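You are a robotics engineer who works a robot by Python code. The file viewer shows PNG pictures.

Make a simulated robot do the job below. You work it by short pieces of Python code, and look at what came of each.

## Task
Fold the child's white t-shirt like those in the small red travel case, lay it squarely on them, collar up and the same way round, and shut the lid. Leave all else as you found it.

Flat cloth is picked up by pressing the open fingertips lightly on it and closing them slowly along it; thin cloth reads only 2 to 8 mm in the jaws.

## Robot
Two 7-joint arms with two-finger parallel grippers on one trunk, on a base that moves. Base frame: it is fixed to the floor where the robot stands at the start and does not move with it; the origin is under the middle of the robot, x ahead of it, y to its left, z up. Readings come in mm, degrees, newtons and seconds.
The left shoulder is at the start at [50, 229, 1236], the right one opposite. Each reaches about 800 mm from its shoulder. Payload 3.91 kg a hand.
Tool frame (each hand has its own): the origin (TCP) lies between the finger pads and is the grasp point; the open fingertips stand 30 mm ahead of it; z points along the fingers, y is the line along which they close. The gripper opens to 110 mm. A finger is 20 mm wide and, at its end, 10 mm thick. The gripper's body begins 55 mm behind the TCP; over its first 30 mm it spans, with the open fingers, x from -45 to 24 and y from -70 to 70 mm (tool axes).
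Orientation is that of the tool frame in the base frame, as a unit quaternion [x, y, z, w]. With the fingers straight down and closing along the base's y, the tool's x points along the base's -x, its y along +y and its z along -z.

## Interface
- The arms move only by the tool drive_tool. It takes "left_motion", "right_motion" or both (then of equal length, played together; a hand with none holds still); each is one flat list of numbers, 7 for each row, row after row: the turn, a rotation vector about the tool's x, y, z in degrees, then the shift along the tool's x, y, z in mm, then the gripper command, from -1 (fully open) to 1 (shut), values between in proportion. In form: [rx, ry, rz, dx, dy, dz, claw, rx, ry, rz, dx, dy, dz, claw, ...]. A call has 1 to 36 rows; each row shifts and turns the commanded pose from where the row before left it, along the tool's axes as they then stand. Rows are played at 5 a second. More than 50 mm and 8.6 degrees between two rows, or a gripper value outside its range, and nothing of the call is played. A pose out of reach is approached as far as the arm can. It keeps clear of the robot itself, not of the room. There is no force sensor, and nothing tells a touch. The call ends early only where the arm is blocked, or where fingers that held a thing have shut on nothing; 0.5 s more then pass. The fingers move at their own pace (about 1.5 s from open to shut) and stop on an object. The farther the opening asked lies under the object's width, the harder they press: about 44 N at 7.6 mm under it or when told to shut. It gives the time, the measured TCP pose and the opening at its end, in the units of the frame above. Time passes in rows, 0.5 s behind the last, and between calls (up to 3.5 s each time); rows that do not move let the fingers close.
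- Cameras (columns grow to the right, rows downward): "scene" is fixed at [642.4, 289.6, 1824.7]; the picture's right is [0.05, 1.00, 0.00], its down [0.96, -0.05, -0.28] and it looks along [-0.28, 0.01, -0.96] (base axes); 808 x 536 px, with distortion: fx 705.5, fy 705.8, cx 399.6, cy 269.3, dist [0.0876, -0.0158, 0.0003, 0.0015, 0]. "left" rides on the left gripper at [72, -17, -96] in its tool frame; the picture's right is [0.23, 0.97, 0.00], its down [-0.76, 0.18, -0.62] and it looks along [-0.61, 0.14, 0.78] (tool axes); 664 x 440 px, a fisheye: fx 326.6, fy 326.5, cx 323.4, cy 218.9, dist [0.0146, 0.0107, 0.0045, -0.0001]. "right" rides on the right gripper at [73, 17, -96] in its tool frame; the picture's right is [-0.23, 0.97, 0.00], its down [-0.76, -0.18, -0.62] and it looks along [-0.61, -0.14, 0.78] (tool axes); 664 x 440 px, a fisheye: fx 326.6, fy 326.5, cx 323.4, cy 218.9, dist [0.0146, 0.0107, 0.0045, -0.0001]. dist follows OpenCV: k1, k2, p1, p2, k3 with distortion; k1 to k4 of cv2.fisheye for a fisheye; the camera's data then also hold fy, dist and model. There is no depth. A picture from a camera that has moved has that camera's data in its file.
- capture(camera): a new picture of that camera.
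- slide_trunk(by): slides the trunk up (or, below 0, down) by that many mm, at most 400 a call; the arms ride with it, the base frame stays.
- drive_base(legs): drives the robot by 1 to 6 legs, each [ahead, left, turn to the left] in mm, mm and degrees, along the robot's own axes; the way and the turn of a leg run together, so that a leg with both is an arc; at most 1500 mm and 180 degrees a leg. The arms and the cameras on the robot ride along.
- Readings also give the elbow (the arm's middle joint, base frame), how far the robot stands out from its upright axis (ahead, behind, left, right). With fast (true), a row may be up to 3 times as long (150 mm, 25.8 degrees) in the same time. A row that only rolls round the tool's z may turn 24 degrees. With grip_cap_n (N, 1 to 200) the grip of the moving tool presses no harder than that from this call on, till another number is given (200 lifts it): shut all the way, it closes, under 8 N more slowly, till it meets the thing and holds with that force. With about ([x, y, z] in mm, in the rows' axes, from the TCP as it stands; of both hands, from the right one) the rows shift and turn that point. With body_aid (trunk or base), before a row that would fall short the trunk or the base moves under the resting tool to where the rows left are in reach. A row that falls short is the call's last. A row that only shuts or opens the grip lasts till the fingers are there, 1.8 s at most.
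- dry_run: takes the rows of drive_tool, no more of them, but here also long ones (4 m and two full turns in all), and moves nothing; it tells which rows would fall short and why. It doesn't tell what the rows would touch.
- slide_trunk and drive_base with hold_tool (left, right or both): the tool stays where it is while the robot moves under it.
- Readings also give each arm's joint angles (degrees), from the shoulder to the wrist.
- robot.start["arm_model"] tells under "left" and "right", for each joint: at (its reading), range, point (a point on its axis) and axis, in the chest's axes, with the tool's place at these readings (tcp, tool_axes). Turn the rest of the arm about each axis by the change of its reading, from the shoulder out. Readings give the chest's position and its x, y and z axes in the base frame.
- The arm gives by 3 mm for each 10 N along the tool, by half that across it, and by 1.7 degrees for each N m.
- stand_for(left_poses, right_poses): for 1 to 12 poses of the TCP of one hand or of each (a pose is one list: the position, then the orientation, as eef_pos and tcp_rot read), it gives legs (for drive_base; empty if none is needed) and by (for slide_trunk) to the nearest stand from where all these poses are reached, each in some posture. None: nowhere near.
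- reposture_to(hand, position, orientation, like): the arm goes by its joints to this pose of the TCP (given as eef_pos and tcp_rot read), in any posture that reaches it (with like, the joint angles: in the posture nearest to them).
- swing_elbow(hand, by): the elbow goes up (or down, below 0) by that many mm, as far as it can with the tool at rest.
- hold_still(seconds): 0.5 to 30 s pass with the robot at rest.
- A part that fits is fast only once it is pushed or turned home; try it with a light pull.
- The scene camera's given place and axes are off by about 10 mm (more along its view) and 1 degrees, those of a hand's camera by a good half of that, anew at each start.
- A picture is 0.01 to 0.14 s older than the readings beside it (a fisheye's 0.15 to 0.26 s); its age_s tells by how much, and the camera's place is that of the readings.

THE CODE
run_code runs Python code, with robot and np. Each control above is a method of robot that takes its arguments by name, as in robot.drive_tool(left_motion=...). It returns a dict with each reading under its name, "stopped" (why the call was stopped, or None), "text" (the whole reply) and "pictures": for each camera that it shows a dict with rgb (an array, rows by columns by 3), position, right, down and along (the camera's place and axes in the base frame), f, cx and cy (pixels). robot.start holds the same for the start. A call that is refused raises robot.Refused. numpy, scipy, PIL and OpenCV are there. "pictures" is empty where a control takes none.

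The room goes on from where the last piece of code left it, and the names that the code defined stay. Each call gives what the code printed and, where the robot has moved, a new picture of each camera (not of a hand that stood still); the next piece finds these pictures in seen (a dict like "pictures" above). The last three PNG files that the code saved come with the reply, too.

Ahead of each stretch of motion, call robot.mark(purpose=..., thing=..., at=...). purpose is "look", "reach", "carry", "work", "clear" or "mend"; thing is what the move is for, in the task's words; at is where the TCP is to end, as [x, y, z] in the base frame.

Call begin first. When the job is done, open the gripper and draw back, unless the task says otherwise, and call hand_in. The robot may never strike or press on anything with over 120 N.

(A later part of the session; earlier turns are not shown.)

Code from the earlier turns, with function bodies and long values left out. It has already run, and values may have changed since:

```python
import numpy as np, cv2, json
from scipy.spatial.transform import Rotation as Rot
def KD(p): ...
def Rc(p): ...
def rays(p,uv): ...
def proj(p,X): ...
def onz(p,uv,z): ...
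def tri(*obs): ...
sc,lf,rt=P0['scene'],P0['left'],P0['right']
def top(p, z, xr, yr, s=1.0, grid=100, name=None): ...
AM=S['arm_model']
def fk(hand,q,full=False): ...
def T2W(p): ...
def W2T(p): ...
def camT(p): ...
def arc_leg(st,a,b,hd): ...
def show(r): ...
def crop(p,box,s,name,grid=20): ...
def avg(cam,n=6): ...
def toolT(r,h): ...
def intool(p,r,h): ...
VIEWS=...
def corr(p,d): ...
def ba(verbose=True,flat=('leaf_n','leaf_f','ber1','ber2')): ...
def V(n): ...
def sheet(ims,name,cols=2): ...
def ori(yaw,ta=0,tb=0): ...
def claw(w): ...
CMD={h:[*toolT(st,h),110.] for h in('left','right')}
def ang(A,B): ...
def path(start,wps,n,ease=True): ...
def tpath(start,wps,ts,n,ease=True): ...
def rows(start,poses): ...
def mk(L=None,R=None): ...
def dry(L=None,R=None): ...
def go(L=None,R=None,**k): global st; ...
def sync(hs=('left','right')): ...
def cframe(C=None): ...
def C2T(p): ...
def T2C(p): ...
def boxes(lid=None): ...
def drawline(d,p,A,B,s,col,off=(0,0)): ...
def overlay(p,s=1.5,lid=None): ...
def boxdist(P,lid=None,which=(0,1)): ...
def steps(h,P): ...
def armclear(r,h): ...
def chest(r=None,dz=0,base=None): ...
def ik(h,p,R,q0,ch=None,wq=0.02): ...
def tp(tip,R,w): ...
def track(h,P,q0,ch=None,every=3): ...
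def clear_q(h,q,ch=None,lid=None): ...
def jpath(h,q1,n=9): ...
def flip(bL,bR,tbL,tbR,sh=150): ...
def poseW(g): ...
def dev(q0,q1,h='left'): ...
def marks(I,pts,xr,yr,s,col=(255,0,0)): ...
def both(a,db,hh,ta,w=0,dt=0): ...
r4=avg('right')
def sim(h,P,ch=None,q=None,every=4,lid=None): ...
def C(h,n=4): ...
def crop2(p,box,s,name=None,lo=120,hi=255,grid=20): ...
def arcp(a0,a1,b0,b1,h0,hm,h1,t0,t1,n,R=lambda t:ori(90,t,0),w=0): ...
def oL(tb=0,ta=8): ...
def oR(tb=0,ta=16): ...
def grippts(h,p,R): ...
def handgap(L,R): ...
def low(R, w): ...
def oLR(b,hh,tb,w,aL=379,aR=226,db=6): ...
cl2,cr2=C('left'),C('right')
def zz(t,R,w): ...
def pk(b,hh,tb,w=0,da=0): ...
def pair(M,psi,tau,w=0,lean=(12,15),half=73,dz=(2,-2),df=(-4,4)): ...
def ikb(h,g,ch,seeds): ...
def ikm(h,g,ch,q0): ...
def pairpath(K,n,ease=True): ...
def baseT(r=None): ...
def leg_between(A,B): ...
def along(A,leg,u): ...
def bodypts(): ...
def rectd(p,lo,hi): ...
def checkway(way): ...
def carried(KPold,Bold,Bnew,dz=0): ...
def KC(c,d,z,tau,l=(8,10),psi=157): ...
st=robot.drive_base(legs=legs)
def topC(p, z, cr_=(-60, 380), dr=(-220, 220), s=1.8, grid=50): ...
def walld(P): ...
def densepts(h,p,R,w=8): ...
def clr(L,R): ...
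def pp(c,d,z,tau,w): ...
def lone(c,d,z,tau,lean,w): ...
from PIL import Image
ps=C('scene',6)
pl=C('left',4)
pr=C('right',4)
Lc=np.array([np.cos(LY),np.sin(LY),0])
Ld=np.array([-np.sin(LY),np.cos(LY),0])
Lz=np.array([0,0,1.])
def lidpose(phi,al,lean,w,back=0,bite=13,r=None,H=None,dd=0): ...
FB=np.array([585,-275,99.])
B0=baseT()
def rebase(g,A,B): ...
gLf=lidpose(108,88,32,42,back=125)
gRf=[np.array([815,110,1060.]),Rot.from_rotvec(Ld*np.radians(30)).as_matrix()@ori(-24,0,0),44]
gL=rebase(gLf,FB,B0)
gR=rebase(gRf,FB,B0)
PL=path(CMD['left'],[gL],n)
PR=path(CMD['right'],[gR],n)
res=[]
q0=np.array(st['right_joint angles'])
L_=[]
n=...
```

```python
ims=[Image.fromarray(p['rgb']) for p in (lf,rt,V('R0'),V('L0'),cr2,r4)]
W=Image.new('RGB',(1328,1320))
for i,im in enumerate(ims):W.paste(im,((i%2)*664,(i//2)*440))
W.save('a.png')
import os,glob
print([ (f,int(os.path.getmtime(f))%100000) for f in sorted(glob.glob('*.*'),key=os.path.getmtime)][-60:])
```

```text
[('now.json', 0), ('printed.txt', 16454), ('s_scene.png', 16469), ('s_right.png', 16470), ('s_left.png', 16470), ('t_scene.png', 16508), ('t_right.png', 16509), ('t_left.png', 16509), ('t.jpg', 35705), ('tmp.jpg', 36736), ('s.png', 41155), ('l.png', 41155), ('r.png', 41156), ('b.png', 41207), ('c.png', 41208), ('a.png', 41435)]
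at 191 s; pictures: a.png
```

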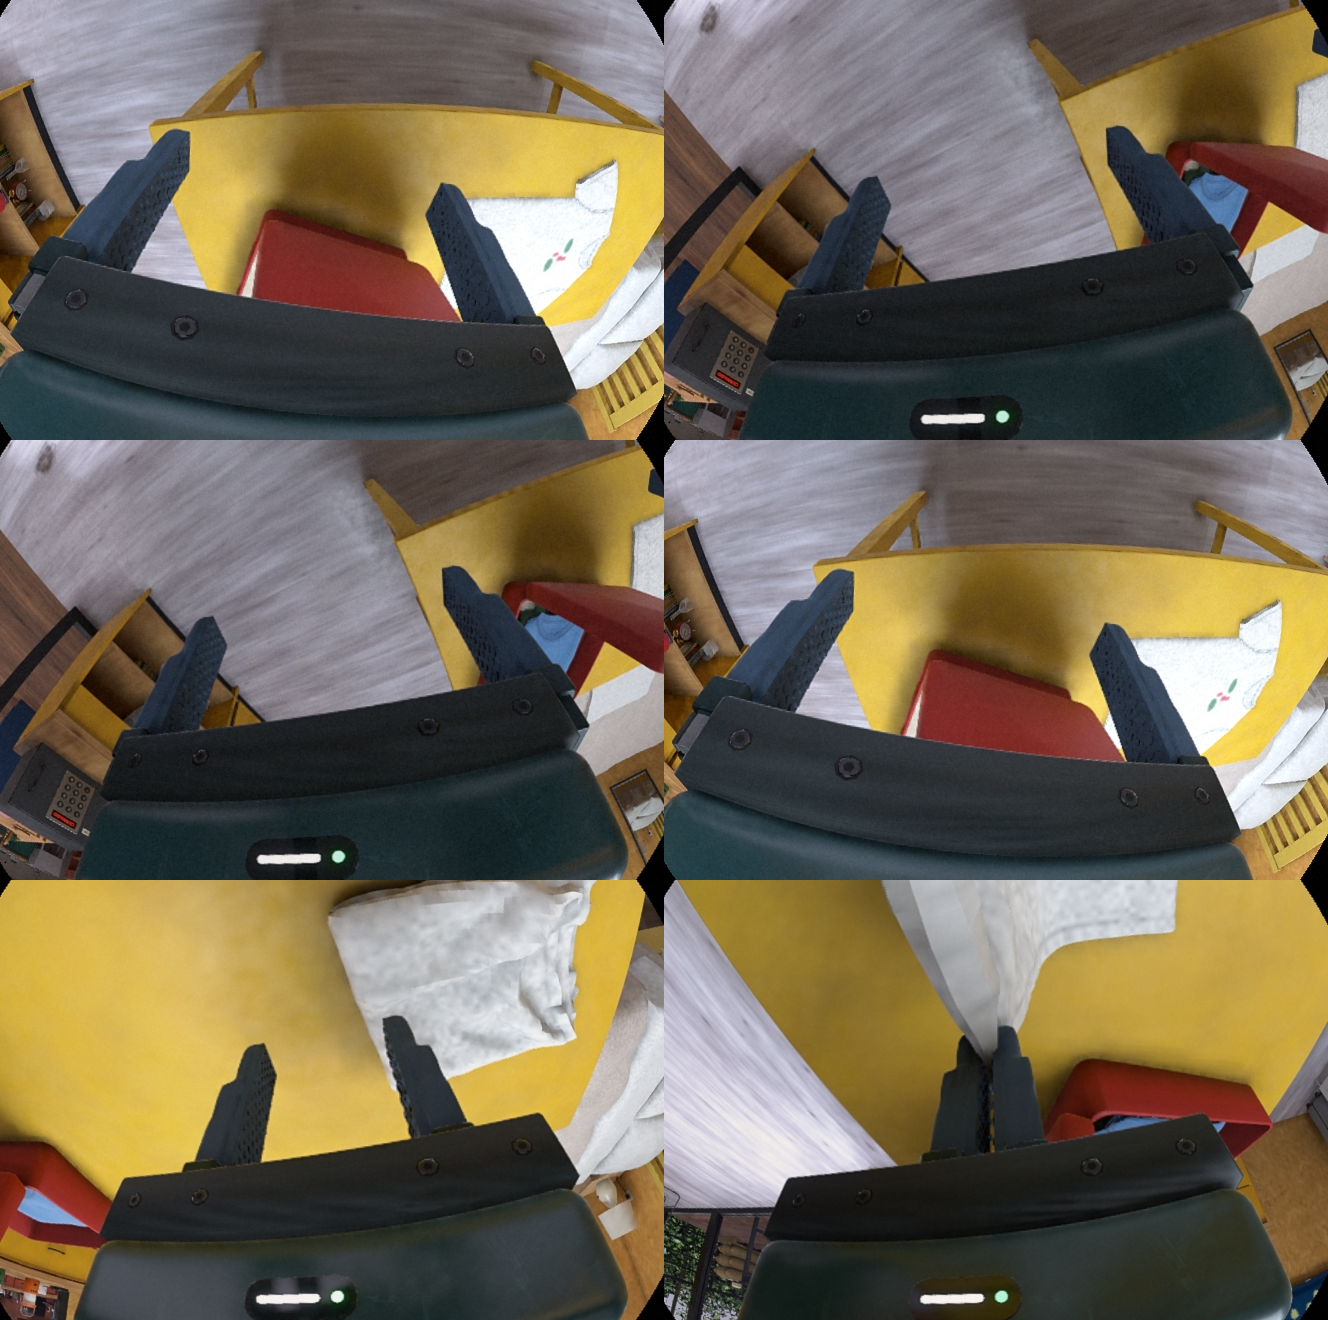

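```python
yaw=-65;y=np.radians(yaw);ax=np.array([-np.sin(y),np.cos(y),0])
gRf=[np.array([810,235,1060.]),Rot.from_rotvec(ax*np.radians(15)).as_matrix()@ori(yaw,0,0),44]
gR=rebase(gRf,FB,B0)
n=16
PL=path(CMD['left'],[gL],n);PR=path(CMD['right'],[gR],n)
print(steps('left',PL),steps('right',PR))
qL=sim('left',PL,every=4);qR=sim('right',PR,every=2)
print(handgap(PL,PR))
r=dry(PL,PR)
# the left arm's way from there, at the final stand
ch=chest(base=(*FB,1237))
P=path(gLf,[lidpose(108,88,32,30,back=40),lidpose(108,88,32,30)],6)+[lidpose(p,np.interp(p,[3.6,108],[40,88]),32,0) for p in np.linspace(104,3.6,22)]
q=sim('left',P,ch,qL,every=3,lid=0)
```

```text
(np.float64(6.9), np.float64(40.6)) (np.float64(7.0), np.float64(26.0))
  l [ 422.  107. 1057.] [ 80.  38. -80. 110.  56. -87. -17.] 0.0 [ 551. -211. 1194.] [441.0, 370.0, 202.0]
  l [ 356.   29. 1156.] [ 85.  48. -67.  98.  73. -87. -18.] 0.0 [ 570. -260. 1225.] [498.0, 434.0, 304.0]
  l [ 291.  -48. 1255.] [ 94.  48. -60.  73.  83. -93. -20.] 0.0 [ 570. -259. 1261.] [520.0, 490.0, 334.0]
  l [ 261.  -83. 1299.] [100.  44. -58.  55.  84. -96. -22.] 0.0 [ 564. -240. 1289.] [527.0, 528.0, 362.0]
left min clear 165.0 max err 0
  r [ 508.  293. 1012.] [ 105.   26. -119.  112. -119.   58. -162.] 0.0 [ 735.  522. 1303.] [512.0, 324.0, 156.0]
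  r [ 517.  316. 1017.] [ 106.   30. -119.  114. -117.   59. -160.] 0.0 [ 751.  540. 1305.] [522.0, 331.0, 161.0]
  r [ 530.  353. 1024.] [ 108.   37. -119.  116. -113.   60. -157.] 0.0 [ 780.  565. 1305.] [534.0, 344.0, 171.0]
  r [ 547.  400. 1034.] [ 109.   46. -119.  116. -107.   61. -154.] 0.0 [ 819.  593. 1303.] [546.0, 365.0, 192.0]
  r [ 563.  447. 1044.] [ 111.   54. -118.  116. -100.   63. -153.] 0.0 [ 859.  613. 1298.] [553.0, 391.0, 222.0]
  r [ 577.  484. 1052.] [ 113.   60. -118.  114.  -95.   65. -153.] 0.0 [ 889.  624. 1293.] [555.0, 416.0, 252.0]
  r [ 585.  507. 1057.] [ 114.   64. -118.  112.  -92.   67. -152.] 0.0 [ 906.  629. 1289.] [556.0, 434.0, 272.0]
  r [ 590.  521. 1060.] [ 114.   66. -118.  110.  -90.   68. -152.] 0.0 [ 916.  631. 1287.] [556.0, 442.0, 284.0]
right min clear 155.0 max err 0
[58, 75, 99, 123, 155, 192, 237, 284, 336, 387, 435, 477, 511, 537, 557, 574]
every row is in reach
  l [ 117.  312. 1247.] [ 96.  40. -60.  47.  82. -89. -28.] 0.0 [ 129.  -47. 1274.] [440.0, 440.0, 369.0]
  l [ 124.  345. 1193.] [ 92.  35. -60.  40.  81. -82. -31.] 0.0 [ 148.  -27. 1256.] [412.0, 411.0, 320.0]
  l [ 198.  313. 1208.] [ 89.  43. -62.  71.  76. -83. -10.] 0.0 [ 119.  -55. 1242.] [419.0, 414.0, 316.0]
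  l [ 277.  277. 1204.] [ 88.  43. -65.  92.  69. -85.   7.] 0.0 [ 117.  -57. 1238.] [417.0, 411.0, 311.0]
  l [ 352.  244. 1178.] [ 87.  39. -70. 106.  59. -90.  22.] 0.0 [ 134.  -39. 1231.] [399.0, 393.0, 285.0]
  l [ 420.  214. 1133.] [ 85.  30. -77. 114.  48. -96.  35.] 0.0 [ 171.   -9. 1217.] [365.0, 358.0, 240.0]
  l [ 475.  189. 1072.] [  81.   20.  -87.  115.   36. -102.   45.] 0.0 [ 221.   16. 1189.] [322.0, 307.0, 178.0]
  l [515. 171. 997.] [  75.   10.  -98.  109.   25. -105.   51.] 0.0 [ 272.   27. 1152.] [276.0, 238.0, 105.0]
  l [537. 162. 914.] [  67.    2. -109.   96.   16. -104.   56.] 0.0 [ 317.   20. 1110.] [233.0, 172.0, 41.0]
  l [540. 160. 886.] [  64.   -1. -112.   91.   14. -102.   57.] 0.0 [ 330.   14. 1096.] [220.0, 151.0, 38.0]
left min clear 38.0 max err 0
at 191 s; pictures: scene
```

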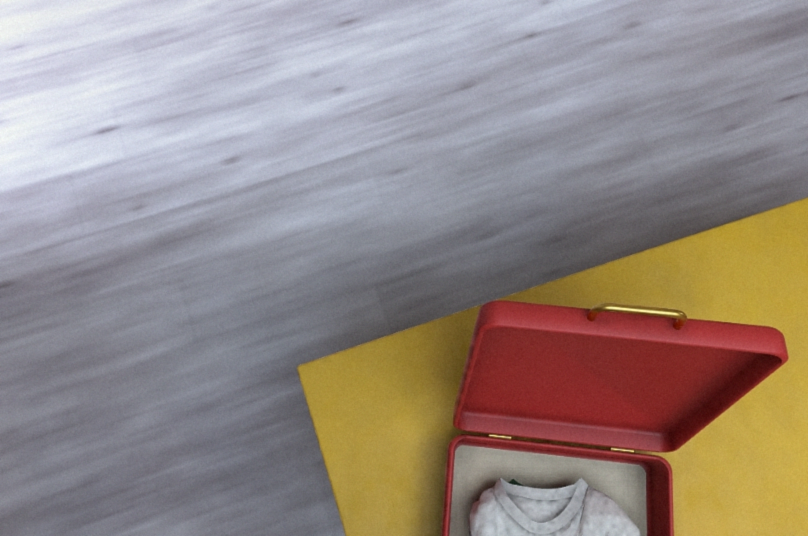

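```python
ims=[topC(p,826,(-20,330),(-170,170),1.6) for p in (pl,pr,ps)]
W=Image.new('RGB',(ims[0].width*3,ims[0].height))
for i,im in enumerate(ims):W.paste(im,(i*im.width,0))
W.save('a.png')
```

```text
at 191 s; pictures: a.png
```

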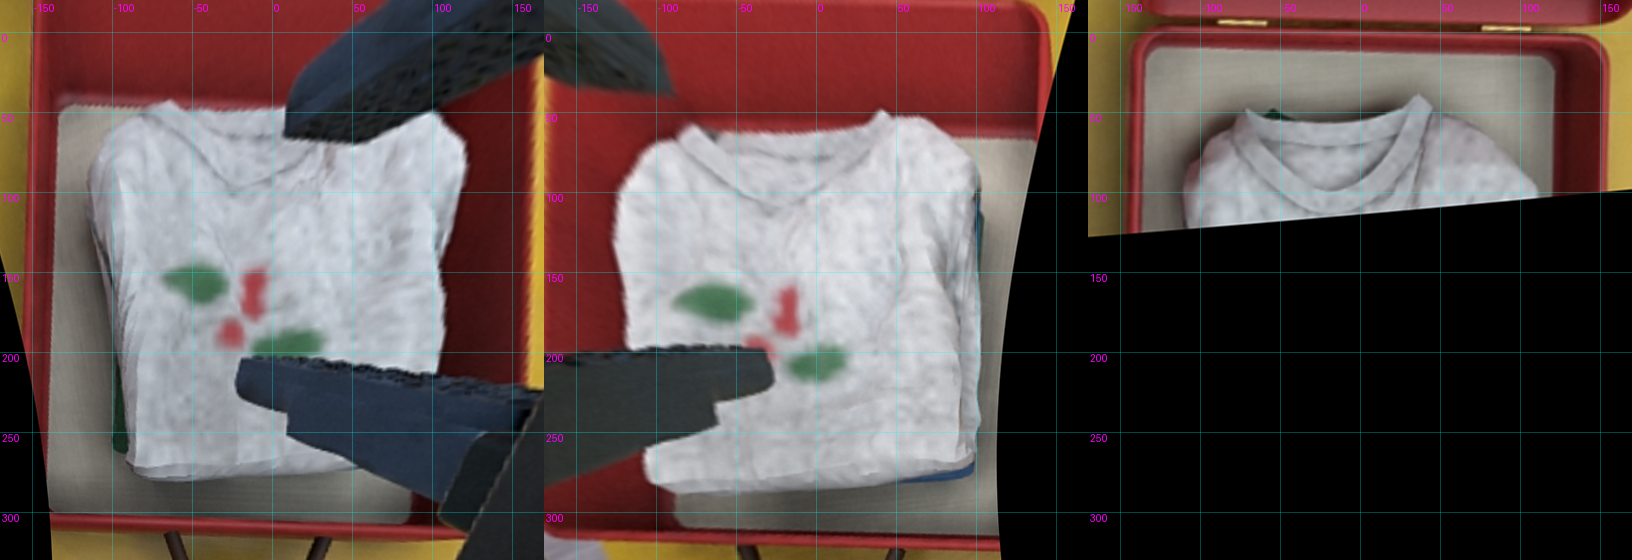

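```python
robot.mark(purpose='clear',thing="child's white t-shirt",at=T2W(gL[0]).round().tolist())
st=go(PL,PR)
legs=checkway([(917,-222,131),tuple(FB)])
print(st['text'][-900:])
```

```text
left err [0.1 0.5 0.1] 0.2
right err [-0.4  0.6  0.6] 0.3
stopped: None t 194.5
left T [ 261.4  -82.4 1298.8] x [ 0.53 -0.66 -0.53] z [-0.37  0.38 -0.85] grip 42.1 q [99.5, 43.3, -56.6, 55.4, 82.5, -96.0, -21.7] elb [ 563. -238. 1287.]
right T [ 589.7  521.5 1060.6] x [ 0.96 -0.01 -0.26] z [-0.26  0.   -0.96] grip 45.1 q [112.7, 65.9, -116.4, 110.2, -90.4, 68.2, -152.2] elb [ 917.  632. 1284.]
base T [954.  99.   0.] 163.6 chest z 1237.5 [-457.0, 46.0]
[-144.0, 294.2, -32.6] lid,table,legs,bed,shelf [192. 274. 313. 356. 548.] max a 1262.0
[93.5, 327.5, -32.0] lid,table,legs,bed,shelf [  0. 275. 329. 677. 491.] max a 1217.0
t: 194.5
left_eef_pos: [757.9, 137.9, 1298.8]
left_tcp_rot: [0.918, -0.286, -0.269, -0.064]
left_grip_width: 42.1
left_joint angles: [99.5, 43.3, -56.6, 55.4, 82.5, -96.0, -21.7]
left_elbow: [1089.9, 69.0, 1287.2]
right_eef_pos: [911.7, 807.9, 1060.6]
right_tcp_rot: [0.982, 0.131, -0.132, 0.018]
right_grip_width: 45.1
right_joint angles: [112.7, 65.9, -116.4, 110.2, -90.4, 68.2, -152.2]
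right_elbow: [1197.1, 1002.1, 1284.1]
left joints allow a turn about the tool's z of: [150.0, -190.0]
right joints allow a turn about the tool's z of: [320.0, -20.0]
trunk travel left (down, up): [-457.0, 46.0]
robot x, y, heading: [1376.5, 499.0, 179.2]
stands out: [650.0, 300.0, 500.0, 570.0]
chest position: [1377.0, 495.2, 1237.5]
chest axes: [[-0.9999, 0.01, 0.0001], [-0.01, -0.9999, 0.0001], [0.0001, 0.0001, 1.0]]
at 194 s; pictures: scene, right, left
```

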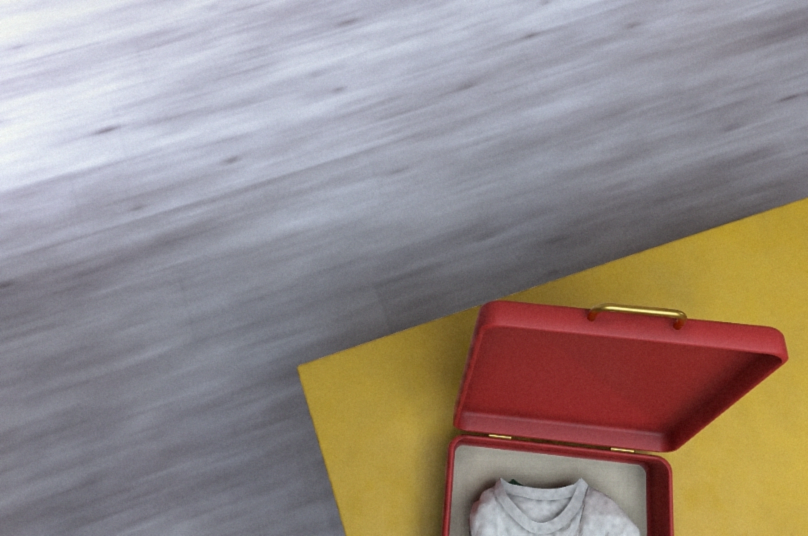

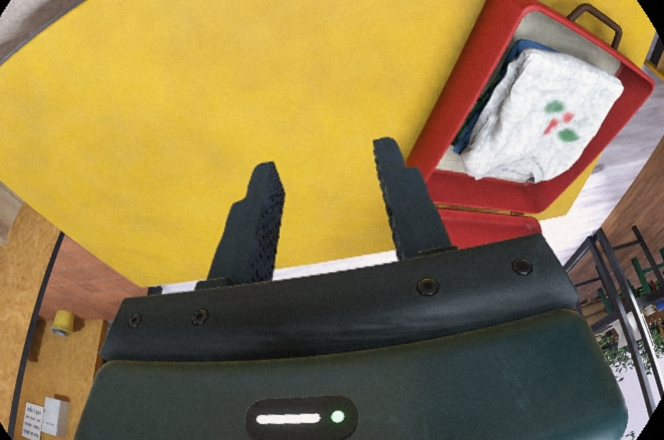

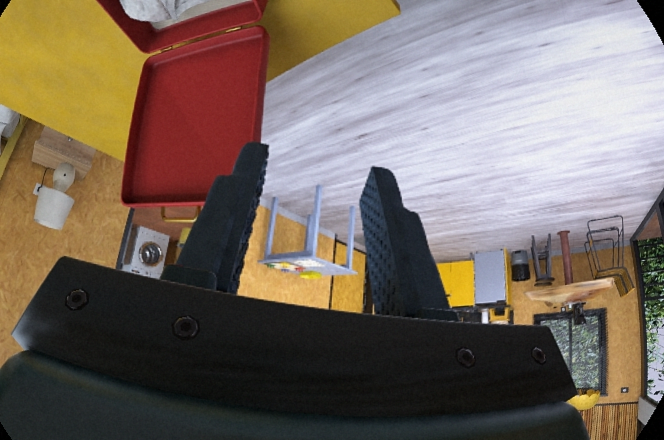

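```python
pl2=C('left',4);pr2=C('right',4)
def bodypts():
    B=baseT();Z=Rot.from_euler('z',B[2],degrees=True).as_matrix();c,A=chest();P=[]
    for h in('left','right'):
        t,R=toolT(st,h);P+=list(grippts(h,t,R))
        pts=fk(h,st[h+'_joint angles'],True)[2]@A.T+c;P+=list(np.linspace(pts[1],pts[3],5))+list(np.linspace(pts[3],pts[5],5))
    return (np.array(P)-[B[0],B[1],0])@Z
legs=checkway([(917,-222,131),tuple(FB)])
robot.mark(purpose='reach',thing='lid of the red travel case',at=T2W(gLf[0]).round().tolist())
st=robot.drive_base(legs=legs);sync();show(st)
```

```text
[-144.0, 294.2, -32.6] lid,table,legs,bed,shelf [238. 274. 313. 356. 548.] max a 1262.0
[93.5, 327.5, -32.0] lid,table,legs,bed,shelf [115. 275. 329. 677. 491.] max a 1217.0
stopped: None t 200.8
left T [ 128.3  267.7 1298.8] x [-0.36 -0.77 -0.53] z [ 0.19  0.5  -0.85] grip 42.1 q [99.4, 43.4, -56.6, 55.5, 82.6, -96.0, -21.6] elb [ 116.  -72. 1287.]
right T [ 814.1  229.5 1060. ] x [ 0.41 -0.87 -0.26] z [-0.11  0.24 -0.97] grip 45.1 q [112.7, 65.9, -116.4, 110.3, -90.5, 68.1, -152.1] elb [1053.  -18. 1284.]
base T [ 582. -281.    0.] 98.9 chest z 1237.5 [-458.0, 45.0]
at 201 s; pictures: scene, right, left
```

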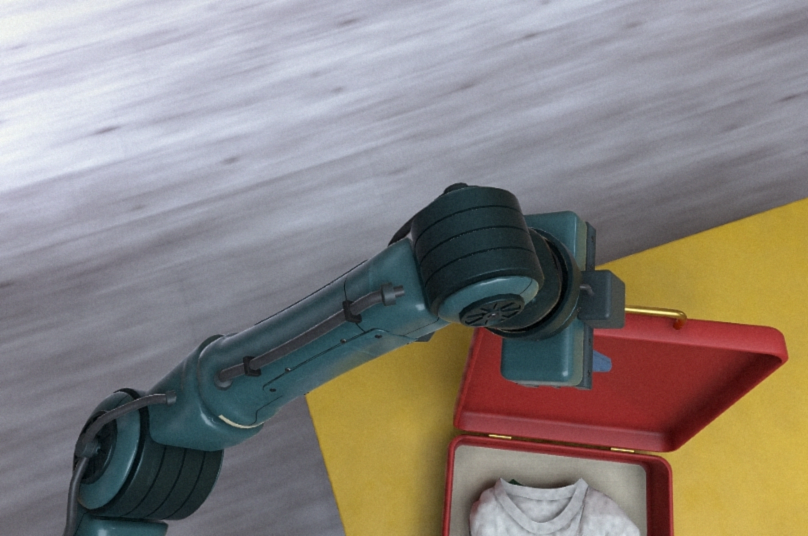

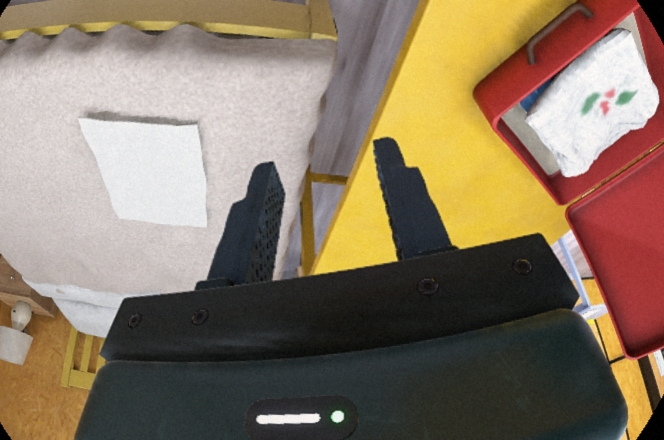

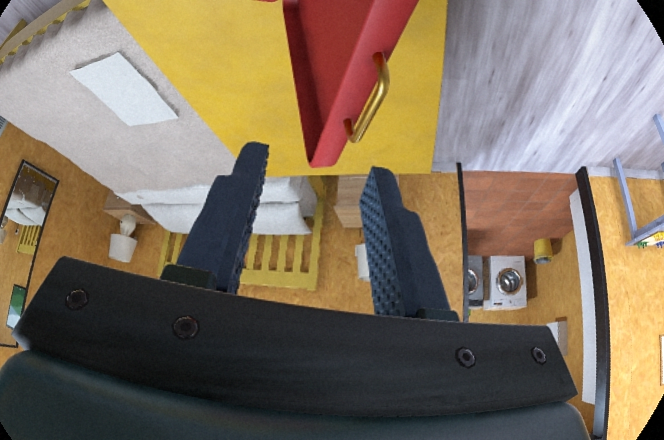

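```python
pl3=C('left',5);pr3=C('right',4)
crop(pl3,(260,0,440,180),5.5,'a.png',10)
crop(pl2,(110,10,290,240),4.5,'b.png',10)
overlay(pl3,2).save('c.png')
```

```text
at 201 s; pictures: a.png, b.png, c.png
```

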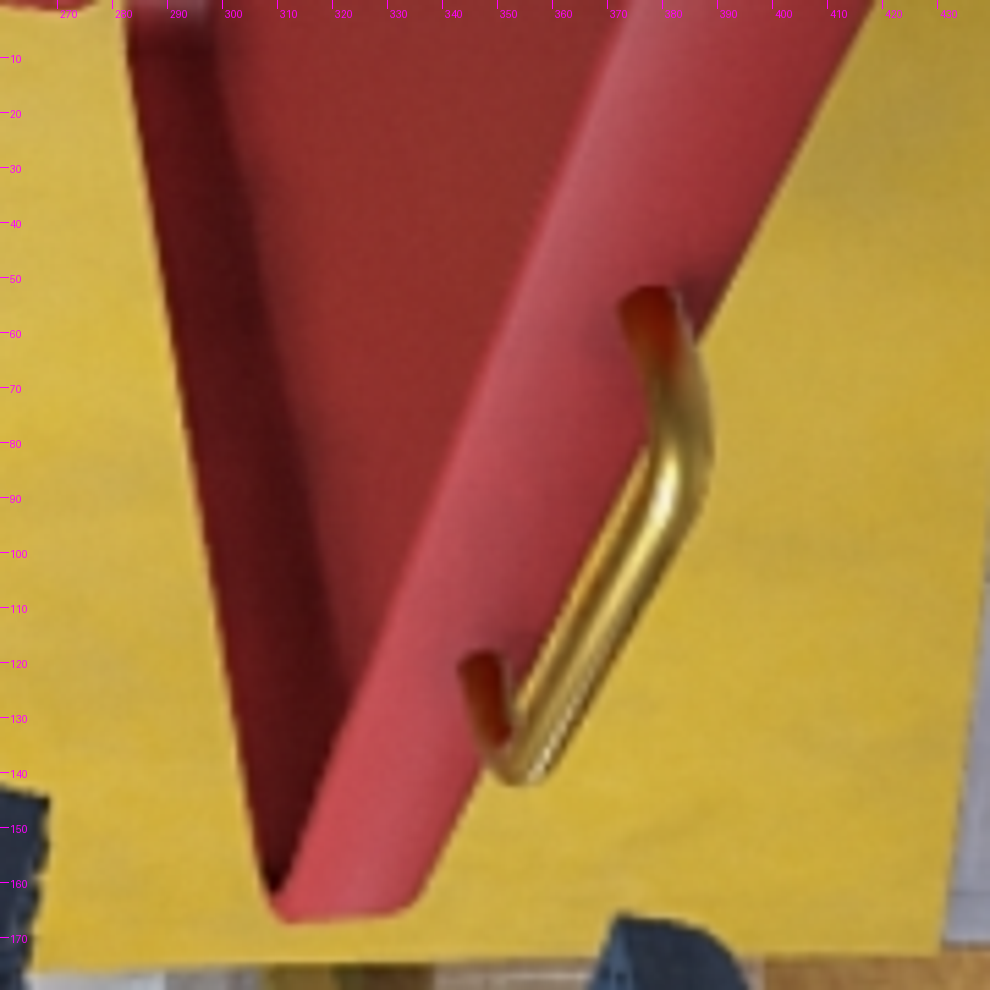

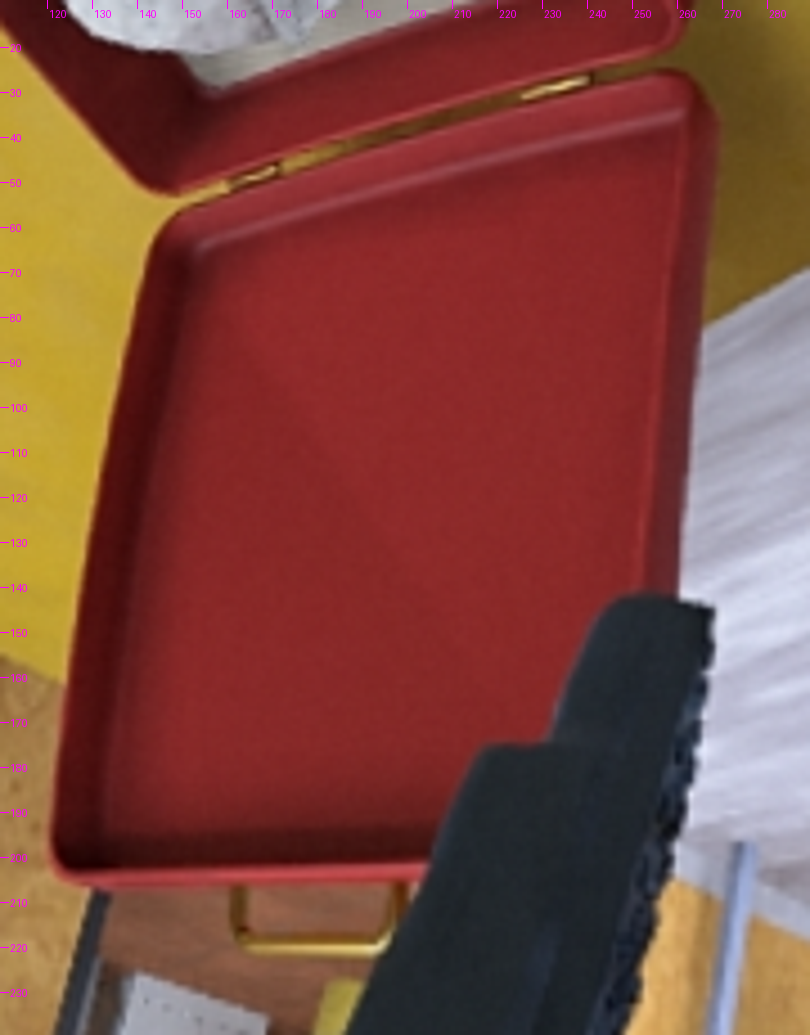

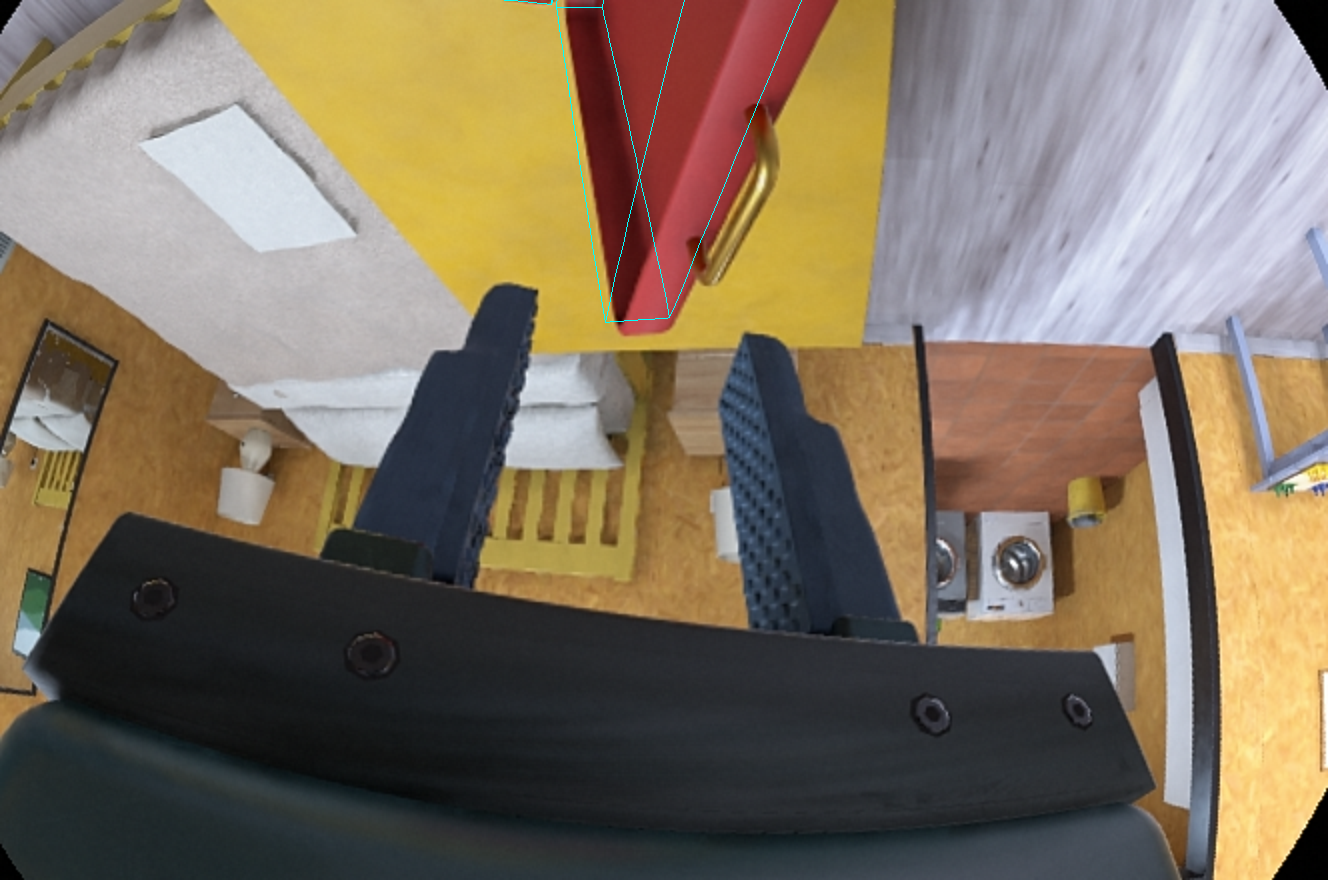

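```python
def t_(n,*o):
    X,e=tri(*o);print(n,T2C(X).round(1),e);return X
Km=t_('K- l2,l3',(pl3,(385.5,85)),(pl2,(197.5,220.3)));Kp=t_('K+ l2,l3',(pl3,(352,143.5)),(pl2,(162.3,219.5)))
t_('K- s,l3',(pl3,(385.5,85)),(ps,(597,305.5)));t_('K+ s,l3',(pl3,(352,143.5)),(ps,(685,314)))
t_('K+ l,l3',(pl3,(352,143.5)),(pl,(639,332)))
t_('F- s,l3',(pl3,(377.5,55)),(ps,(590.3,316.7)));t_('F+ s,l3',(pl3,(346.5,121)),(ps,(676.7,325.5)))
t_('K- s,l2',(pl2,(197.5,220.3)),(ps,(597,305.5)));t_('K+ s,l2',(pl2,(162.3,219.5)),(ps,(685,314)))
for uv,s_,l_ in [((240.7,26.7),(488.5,434.7),(453.7,99.7)),((225.3,31),(511,437.2),(446,122.5)),((171.3,47),(610.5,448.2),None),((160.3,51),(633.7,450.6),None)]:
    t_('hinge s,l2',(pl2,uv),(ps,s_))
    if l_:t_('hinge l,l2',(pl2,uv),(pl,l_))
```

```text
K- l2,l3 [-117.2  -33.4 1185.1] [3.6, 3.6]
K+ l2,l3 [-113.2   44.  1183.9] [2.7, 2.7]
K- s,l3 [-109.6  -39.4 1195.6] [3.0, 3.0]
K+ s,l3 [-109.1   41.5 1188.3] [2.3, 2.3]
K+ l,l3 [-113.4   48.  1183.1] [1.0, 1.0]
F- s,l3 [-105.5  -37.6 1166.8] [2.9, 2.9]
F+ s,l3 [-103.4   42.7 1165.1] [2.5, 2.5]
K- s,l2 [-111.   -38.7 1185.4] [2.9, 2.9]
K+ s,l2 [-109.7   41.7 1183.2] [2.5, 2.5]
hinge s,l2 [ -7.7 -95.5 853.4] [4.6, 4.6]
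hinge l,l2 [-12.7 -96.4 851.8] [1.7, 1.7]
hinge s,l2 [ -6.3 -65.2 855.9] [3.7, 3.7]
hinge l,l2 [-10.4 -65.8 853.8] [0.8, 0.8]
hinge s,l2 [ -3.9  66.3 851.8] [3.8, 3.8]
hinge s,l2 [ -3.4  96.5 852.2] [3.6, 3.6]
at 201 s; pictures: none, as the robot has not moved
```

```python
HG=C2T([-6.5,2,856.]);RB=344;PH0=108.0
print(T2C(HG+RB*(np.cos(np.radians(PH0))*Lc+np.sin(np.radians(PH0))*Lz)))
def arcp(p0,p1,n,a0=98,a1=34,lean=32,bite=11,w=0):
    u=np.arange(1,n+1)/n;u=u-0.5*np.sin(2*np.pi*u)/(2*np.pi)
    return [lidpose(p,np.interp(p,[3.6,PH0],[a1,a0]),lean,w,0,bite) for p in p0+(p1-p0)*u]
A1=path(CMD['left'],[lidpose(PH0,98,32,30,back=38,bite=11)],6)
A2=path(A1[-1],[lidpose(PH0,98,32,30,bite=11)],3)
AR=arcp(PH0,3.6,24,w=30)
OUT=path(AR[-1],[lidpose(3.6,34,32,30,back=45,bite=11)],3)
q=sim('left',A1+A2+AR+OUT,every=3,lid=0)
print(steps('left',A1+A2+AR+OUT))
r=dry(A1+A2+AR+OUT)
```

```text
[-112.78565578    3.85522302 1183.16344161]
  l [ 116.  299. 1265.] [ 99.  37. -57.  40.  83. -93. -29.] 0.0 [ 139.  -47. 1288.] [450.0, 450.0, 386.0]
  l [ 104.  330. 1231.] [103.  24. -57.   8.  83. -89. -45.] 5.8 [ 197.  -10. 1314.] [450.0, 451.0, 358.0]
  l [ 117.  346. 1199.] [100.  23. -57.   8.  83. -86. -45.] 6.5 [ 203.   -2. 1298.] [432.0, 432.0, 327.0]
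  l [ 156.  329. 1210.] [ 92.  35. -57.  44.  83. -87. -25.] 0.0 [ 149.  -34. 1257.] [415.0, 415.0, 326.0]
  l [ 215.  302. 1216.] [ 88.  40. -58.  70.  79. -86.  -8.] 0.0 [ 126.  -55. 1241.] [416.0, 414.0, 323.0]
  l [ 302.  264. 1204.] [ 87.  41. -62.  93.  69. -87.  11.] 0.0 [ 125.  -56. 1232.] [410.0, 406.0, 311.0]
  l [ 398.  221. 1155.] [ 85.  33. -72. 110.  53. -94.  30.] 0.0 [ 158.  -26. 1219.] [377.0, 372.0, 262.0]
  l [ 476.  186. 1076.] [  80.   19.  -86.  114.   36. -103.   43.] 0.0 [ 224.   10. 1188.] [322.0, 308.0, 183.0]
  l [519. 167. 993.] [  74.    7. -100.  106.   23. -107.   50.] 0.0 [ 284.   21. 1148.] [273.0, 231.0, 101.0]
  l [536. 160. 930.] [  68.    0. -109.   96.   16. -107.   53.] 0.0 [ 322.   16. 1116.] [240.0, 181.0, 51.0]
  l [542. 157. 887.] [  64.   -4. -114.   87.   12. -105.   54.] 0.0 [ 346.    7. 1094.] [218.0, 150.0, 41.0]
  l [561. 122. 908.] [  63.   -6. -113.   93.   13. -113.   55.] 0.0 [ 358.    6. 1093.] [216.0, 172.0, 74.0]
left min clear 40.0 max err 6.5
(np.float64(4.0), np.float64(40.1))
left hand would fall short: row 5, 6 (row 5: the arm is stretched; short by 4.0 mm and 0.0 degrees; another posture of the arm reaches the last pose; with body_aid the robot looks for a place from which the rows are in reach)
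at 201 s; pictures: scene
```

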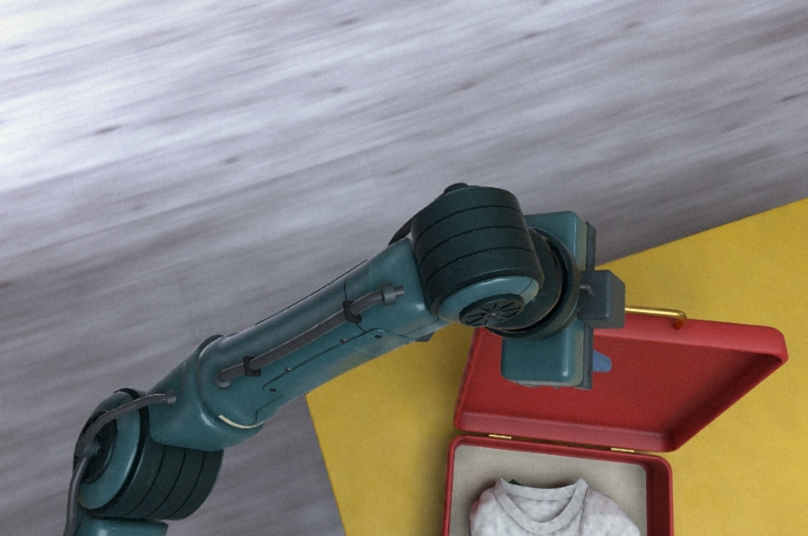

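```python
A0_,A1_,LN,DD=89,37,33,-7
def lp(phi,w,back=0,bite=11,al=None): return lidpose(phi,np.interp(phi,[3.6,PH0],[A1_,A0_]) if al is None else al,LN,w,back,bite,dd=DD)
def arcp(p0,p1,n,w=0,k=0.5):
    u=np.arange(1,n+1)/n;u=u-k*np.sin(2*np.pi*u)/(2*np.pi)
    return [lp(p,w) for p in p0+(p1-p0)*u]
def facegap(g,phi,off=24):
    t=np.radians(phi-3.6);e=np.cos(t)*Lc+np.sin(t)*Lz;n=-np.sin(t)*Lc+np.cos(t)*Lz
    P=densepts('left',g[0],g[1],max(g[2],8))-HG
    q=np.c_[P@e,P@Ld,P@n];lo=np.array([0,-145,-90 if phi<5 else 0]);hi=np.array([RB-off,145,40])
    return round(float(np.linalg.norm(np.maximum(np.maximum(lo-q,q-hi),0),axis=1).min()),1)
print([facegap(lp(PH0,w),PH0) for w in (8,20,26,32)],[facegap(lp(3.6,w),3.6) for w in (8,14,20,26)])
A1=path(CMD['left'],[lp(PH0,26,back=36)],6)
A2=path(A1[-1],[lp(PH0,26)],3)
AR=arcp(PH0,3.6,23,w=26)
OUT=path(AR[-1],[lp(3.6,26,back=30,al=42)],3)
q=sim('left',A1+A2+AR+OUT,every=3,lid=0)
print(steps('left',A1+A2+AR+OUT))
r=dry(A1+A2+AR+OUT)
```

```text
[6.0, 4.4, 3.6, 2.8] [4.4, 2.6, 0.8, 0.0]
  l [ 118.  294. 1264.] [ 97.  41. -57.  49.  82. -91. -26.] 0.0 [ 125.  -59. 1277.] [449.0, 449.0, 384.0]
  l [ 108.  321. 1229.] [ 95.  37. -58.  39.  81. -87. -32.] 0.0 [ 141.  -42. 1271.] [433.0, 433.0, 356.0]
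  l [ 116.  339. 1199.] [ 93.  34. -58.  35.  81. -83. -34.] 0.0 [ 152.  -31. 1261.] [417.0, 416.0, 328.0]
  l [ 157.  320. 1210.] [ 90.  40. -59.  58.  79. -83. -20.] 0.0 [ 127.  -54. 1246.] [420.0, 417.0, 326.0]
  l [ 221.  292. 1216.] [ 88.  44. -61.  79.  74. -84.  -5.] 0.0 [ 114.  -68. 1238.] [424.0, 419.0, 322.0]
  l [ 312.  251. 1199.] [ 87.  42. -65. 100.  63. -88.  14.] 0.0 [ 121.  -60. 1232.] [413.0, 406.0, 306.0]
  l [ 411.  207. 1143.] [ 84.  31. -75. 114.  48. -97.  33.] 0.0 [ 165.  -21. 1214.] [369.0, 363.0, 249.0]
  l [ 485.  174. 1056.] [  78.   17.  -90.  115.   31. -105.   45.] 0.0 [ 234.   12. 1176.] [309.0, 288.0, 164.0]
  l [522. 158. 974.] [  71.    7. -102.  106.   19. -107.   51.] 0.0 [ 287.   17. 1135.] [261.0, 214.0, 84.0]
  l [535. 152. 916.] [  66.    1. -110.   97.   14. -106.   54.] 0.0 [ 318.   11. 1106.] [232.0, 170.0, 43.0]
  l [540. 145. 892.] [  63.   -1. -112.   93.   11. -105.   56.] 0.0 [ 330.    5. 1092.] [220.0, 155.0, 44.0]
  l [548. 129. 905.] [  64.    0. -110.   98.   13. -107.   57.] 0.0 [ 325.    5. 1093.] [222.0, 169.0, 59.0]
left min clear 40.0 max err 0
(np.float64(3.4), np.float64(41.7))
every row is in reach
at 201 s; pictures: scene
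```

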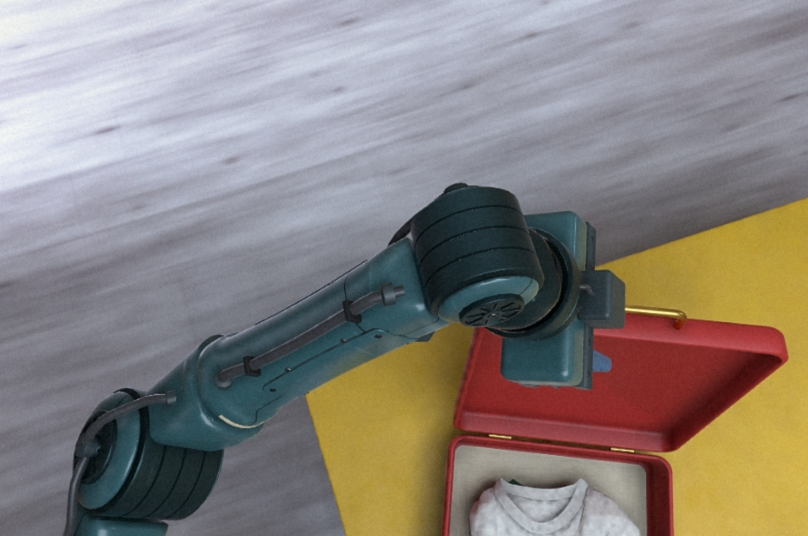

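```python
robot.mark(purpose='reach',thing='lid of the red travel case',at=T2W(lp(PH0,26)[0]).round().tolist())
st=go(A1)
pl4=C('left',5)
crop(pl4,(240,40,440,240),5,'a.png',10)
```

```text
left err [-1.  -0.2 -0.4] 0.4
stopped: None t 202.5
left T [ 107.4  320.3 1228.9] x [-0.35 -0.77 -0.54] z [ 0.21  0.5  -0.84] grip 27.2 q [94.8, 36.3, -56.7, 38.7, 80.4, -87.1, -32.3] elb [ 142.  -41. 1270.]
right T [ 813.6  229.7 1060.2] x [ 0.41 -0.87 -0.26] z [-0.11  0.24 -0.97] grip 45.1 q [112.7, 65.9, -116.4, 110.3, -90.5, 68.1, -152.1] elb [1053.  -18. 1284.]
base T [ 582. -281.    0.] 98.9 chest z 1237.5 [-458.0, 45.0]
at 202 s; pictures: scene, left, a.png
```

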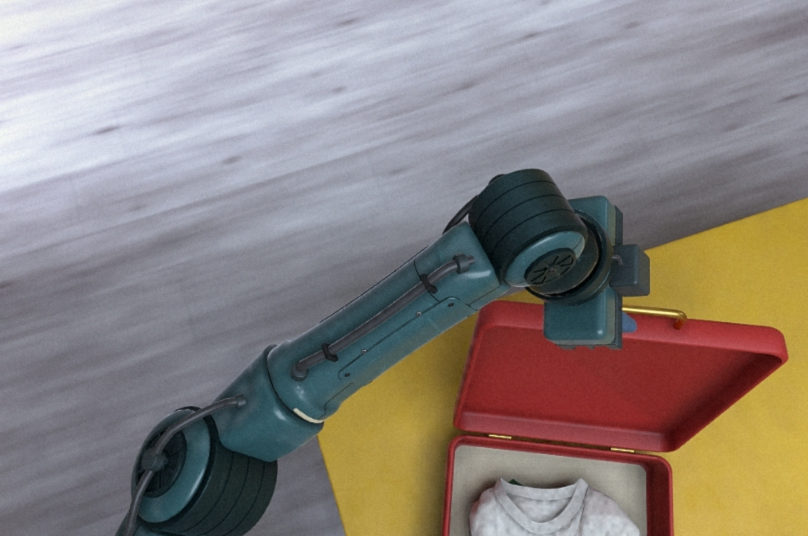

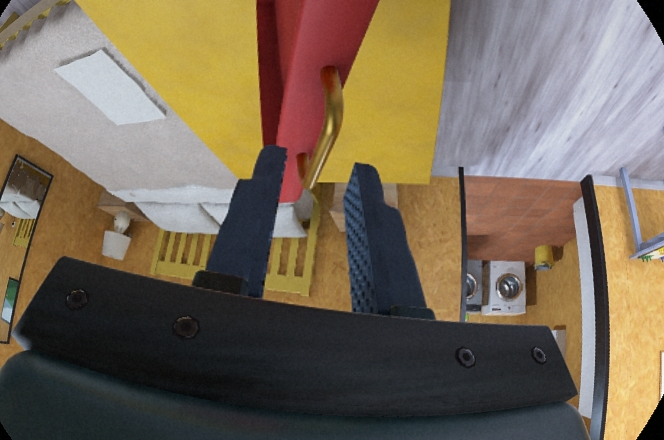

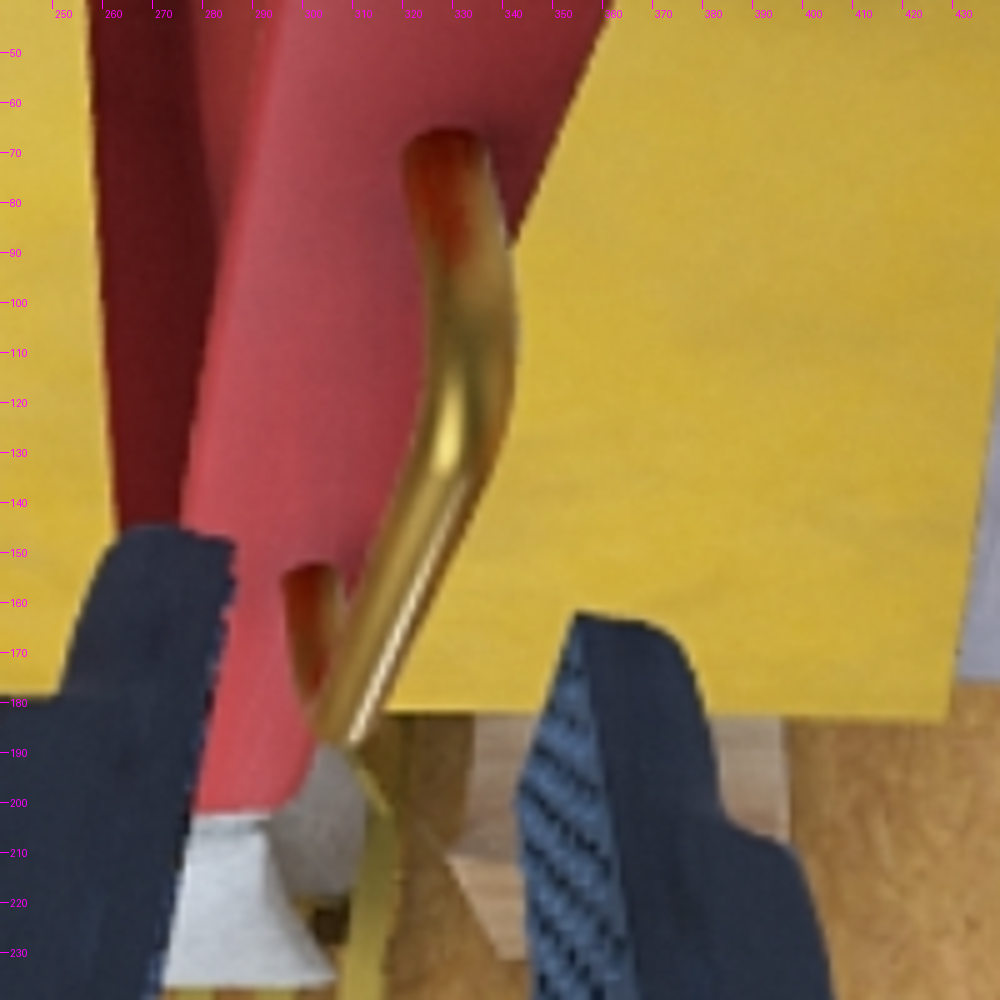

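```python
t_('K- l3,l4',(pl3,(385.5,85)),(pl4,(337.5,118)));t_('K+ l3,l4',(pl3,(352,143.5)),(pl4,(306.5,191)))
t_('F- l3,l4',(pl3,(377.5,55)),(pl4,(328.3,70)));t_('F+ l3,l4',(pl3,(346.5,121)),(pl4,(301.3,155)))
t_('K- l2,l4',(pl2,(197.5,220.3)),(pl4,(337.5,118)));t_('K+ l2,l4',(pl2,(162.3,219.5)),(pl4,(306.5,191)))
t_('K- s,l4',(ps,(597,305.5)),(pl4,(337.5,118)));t_('K+ s,l4',(ps,(685,314)),(pl4,(306.5,191)))
bar=HG+RB*(np.cos(np.radians(PH0))*Lc+np.sin(np.radians(PH0))*Lz)
print(proj(pl4,[bar-40*Ld,bar+40*Ld]).round(1),proj(pl3,[bar-40*Ld,bar+40*Ld]).round(1))
t,R=toolT(st,'left')
print('tips',proj(pl4,[t+R@[10,s*13.6,30] for s in(-1,1)]+[t+R@[-10,s*13.6,30] for s in(-1,1)]).round(1))
```

```text
K- l3,l4 [-119.8  -19.6 1175.7] [0.1, 0.1]
K+ l3,l4 [-114.7   52.4 1181.9] [1.1, 1.1]
F- l3,l4 [-112.1  -26.5 1153.4] [0.2, 0.2]
F+ l3,l4 [-108.8   57.5 1154.1] [0.0, 0.0]
K- l2,l4 [-118.3  -34.5 1184.6] [2.1, 2.1]
K+ l2,l4 [-115.3   44.9 1183.4] [2.3, 2.3]
K- s,l4 [-113.2  -36.3 1187.3] [4.4, 4.4]
K+ s,l4 [-111.3   43.  1185.7] [3.8, 3.8]
[[329.1 105.7]
 [302.5 185.4]] [[384.7  74.5]
 [352.4 139.7]]
tips [[288.1 143.5]
 [353.4 156.7]
 [280.5 184.4]
 [341.2 195.8]]
at 202 s; pictures: none, as the robot has not moved
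```

```python
HG=C2T([-8,2.5,855.]);RB=346;PH0=108.3
print(T2C(HG+RB*(np.cos(np.radians(PH0))*Lc+np.sin(np.radians(PH0))*Lz)))
g=lp(PH0,26)
A2=path(CMD['left'],[lp(PH0,26,back=16),g],4)+[lp(PH0,0)]
print(steps('left',A2))
st=go(A2,grip_cap_n=14)
pl5=C('left',4)
crop(pl5,(220,40,440,260),4.5,'a.png',10)
```

```text
[-116.62484315    4.39605369 1183.50121526]
(np.float64(0.0), np.float64(12.6))
left err [ 0.8  0.  -0.3] 0.5
stopped: None t 205.3
left T [ 113.4  340.7 1199.1] x [-0.35 -0.76 -0.55] z [ 0.22  0.5  -0.84] grip 7.6 q [93.1, 32.3, -56.3, 32.1, 79.7, -83.3, -36.2] elb [ 158.  -26. 1263.]
right T [ 814.1  229.4 1060.2] x [ 0.41 -0.87 -0.26] z [-0.11  0.24 -0.97] grip 45.1 q [112.7, 65.9, -116.4, 110.3, -90.5, 68.1, -152.1] elb [1053.  -18. 1284.]
base T [ 582. -281.    0.] 98.9 chest z 1237.5 [-458.0, 45.0]
at 205 s; pictures: scene, left, a.png
```

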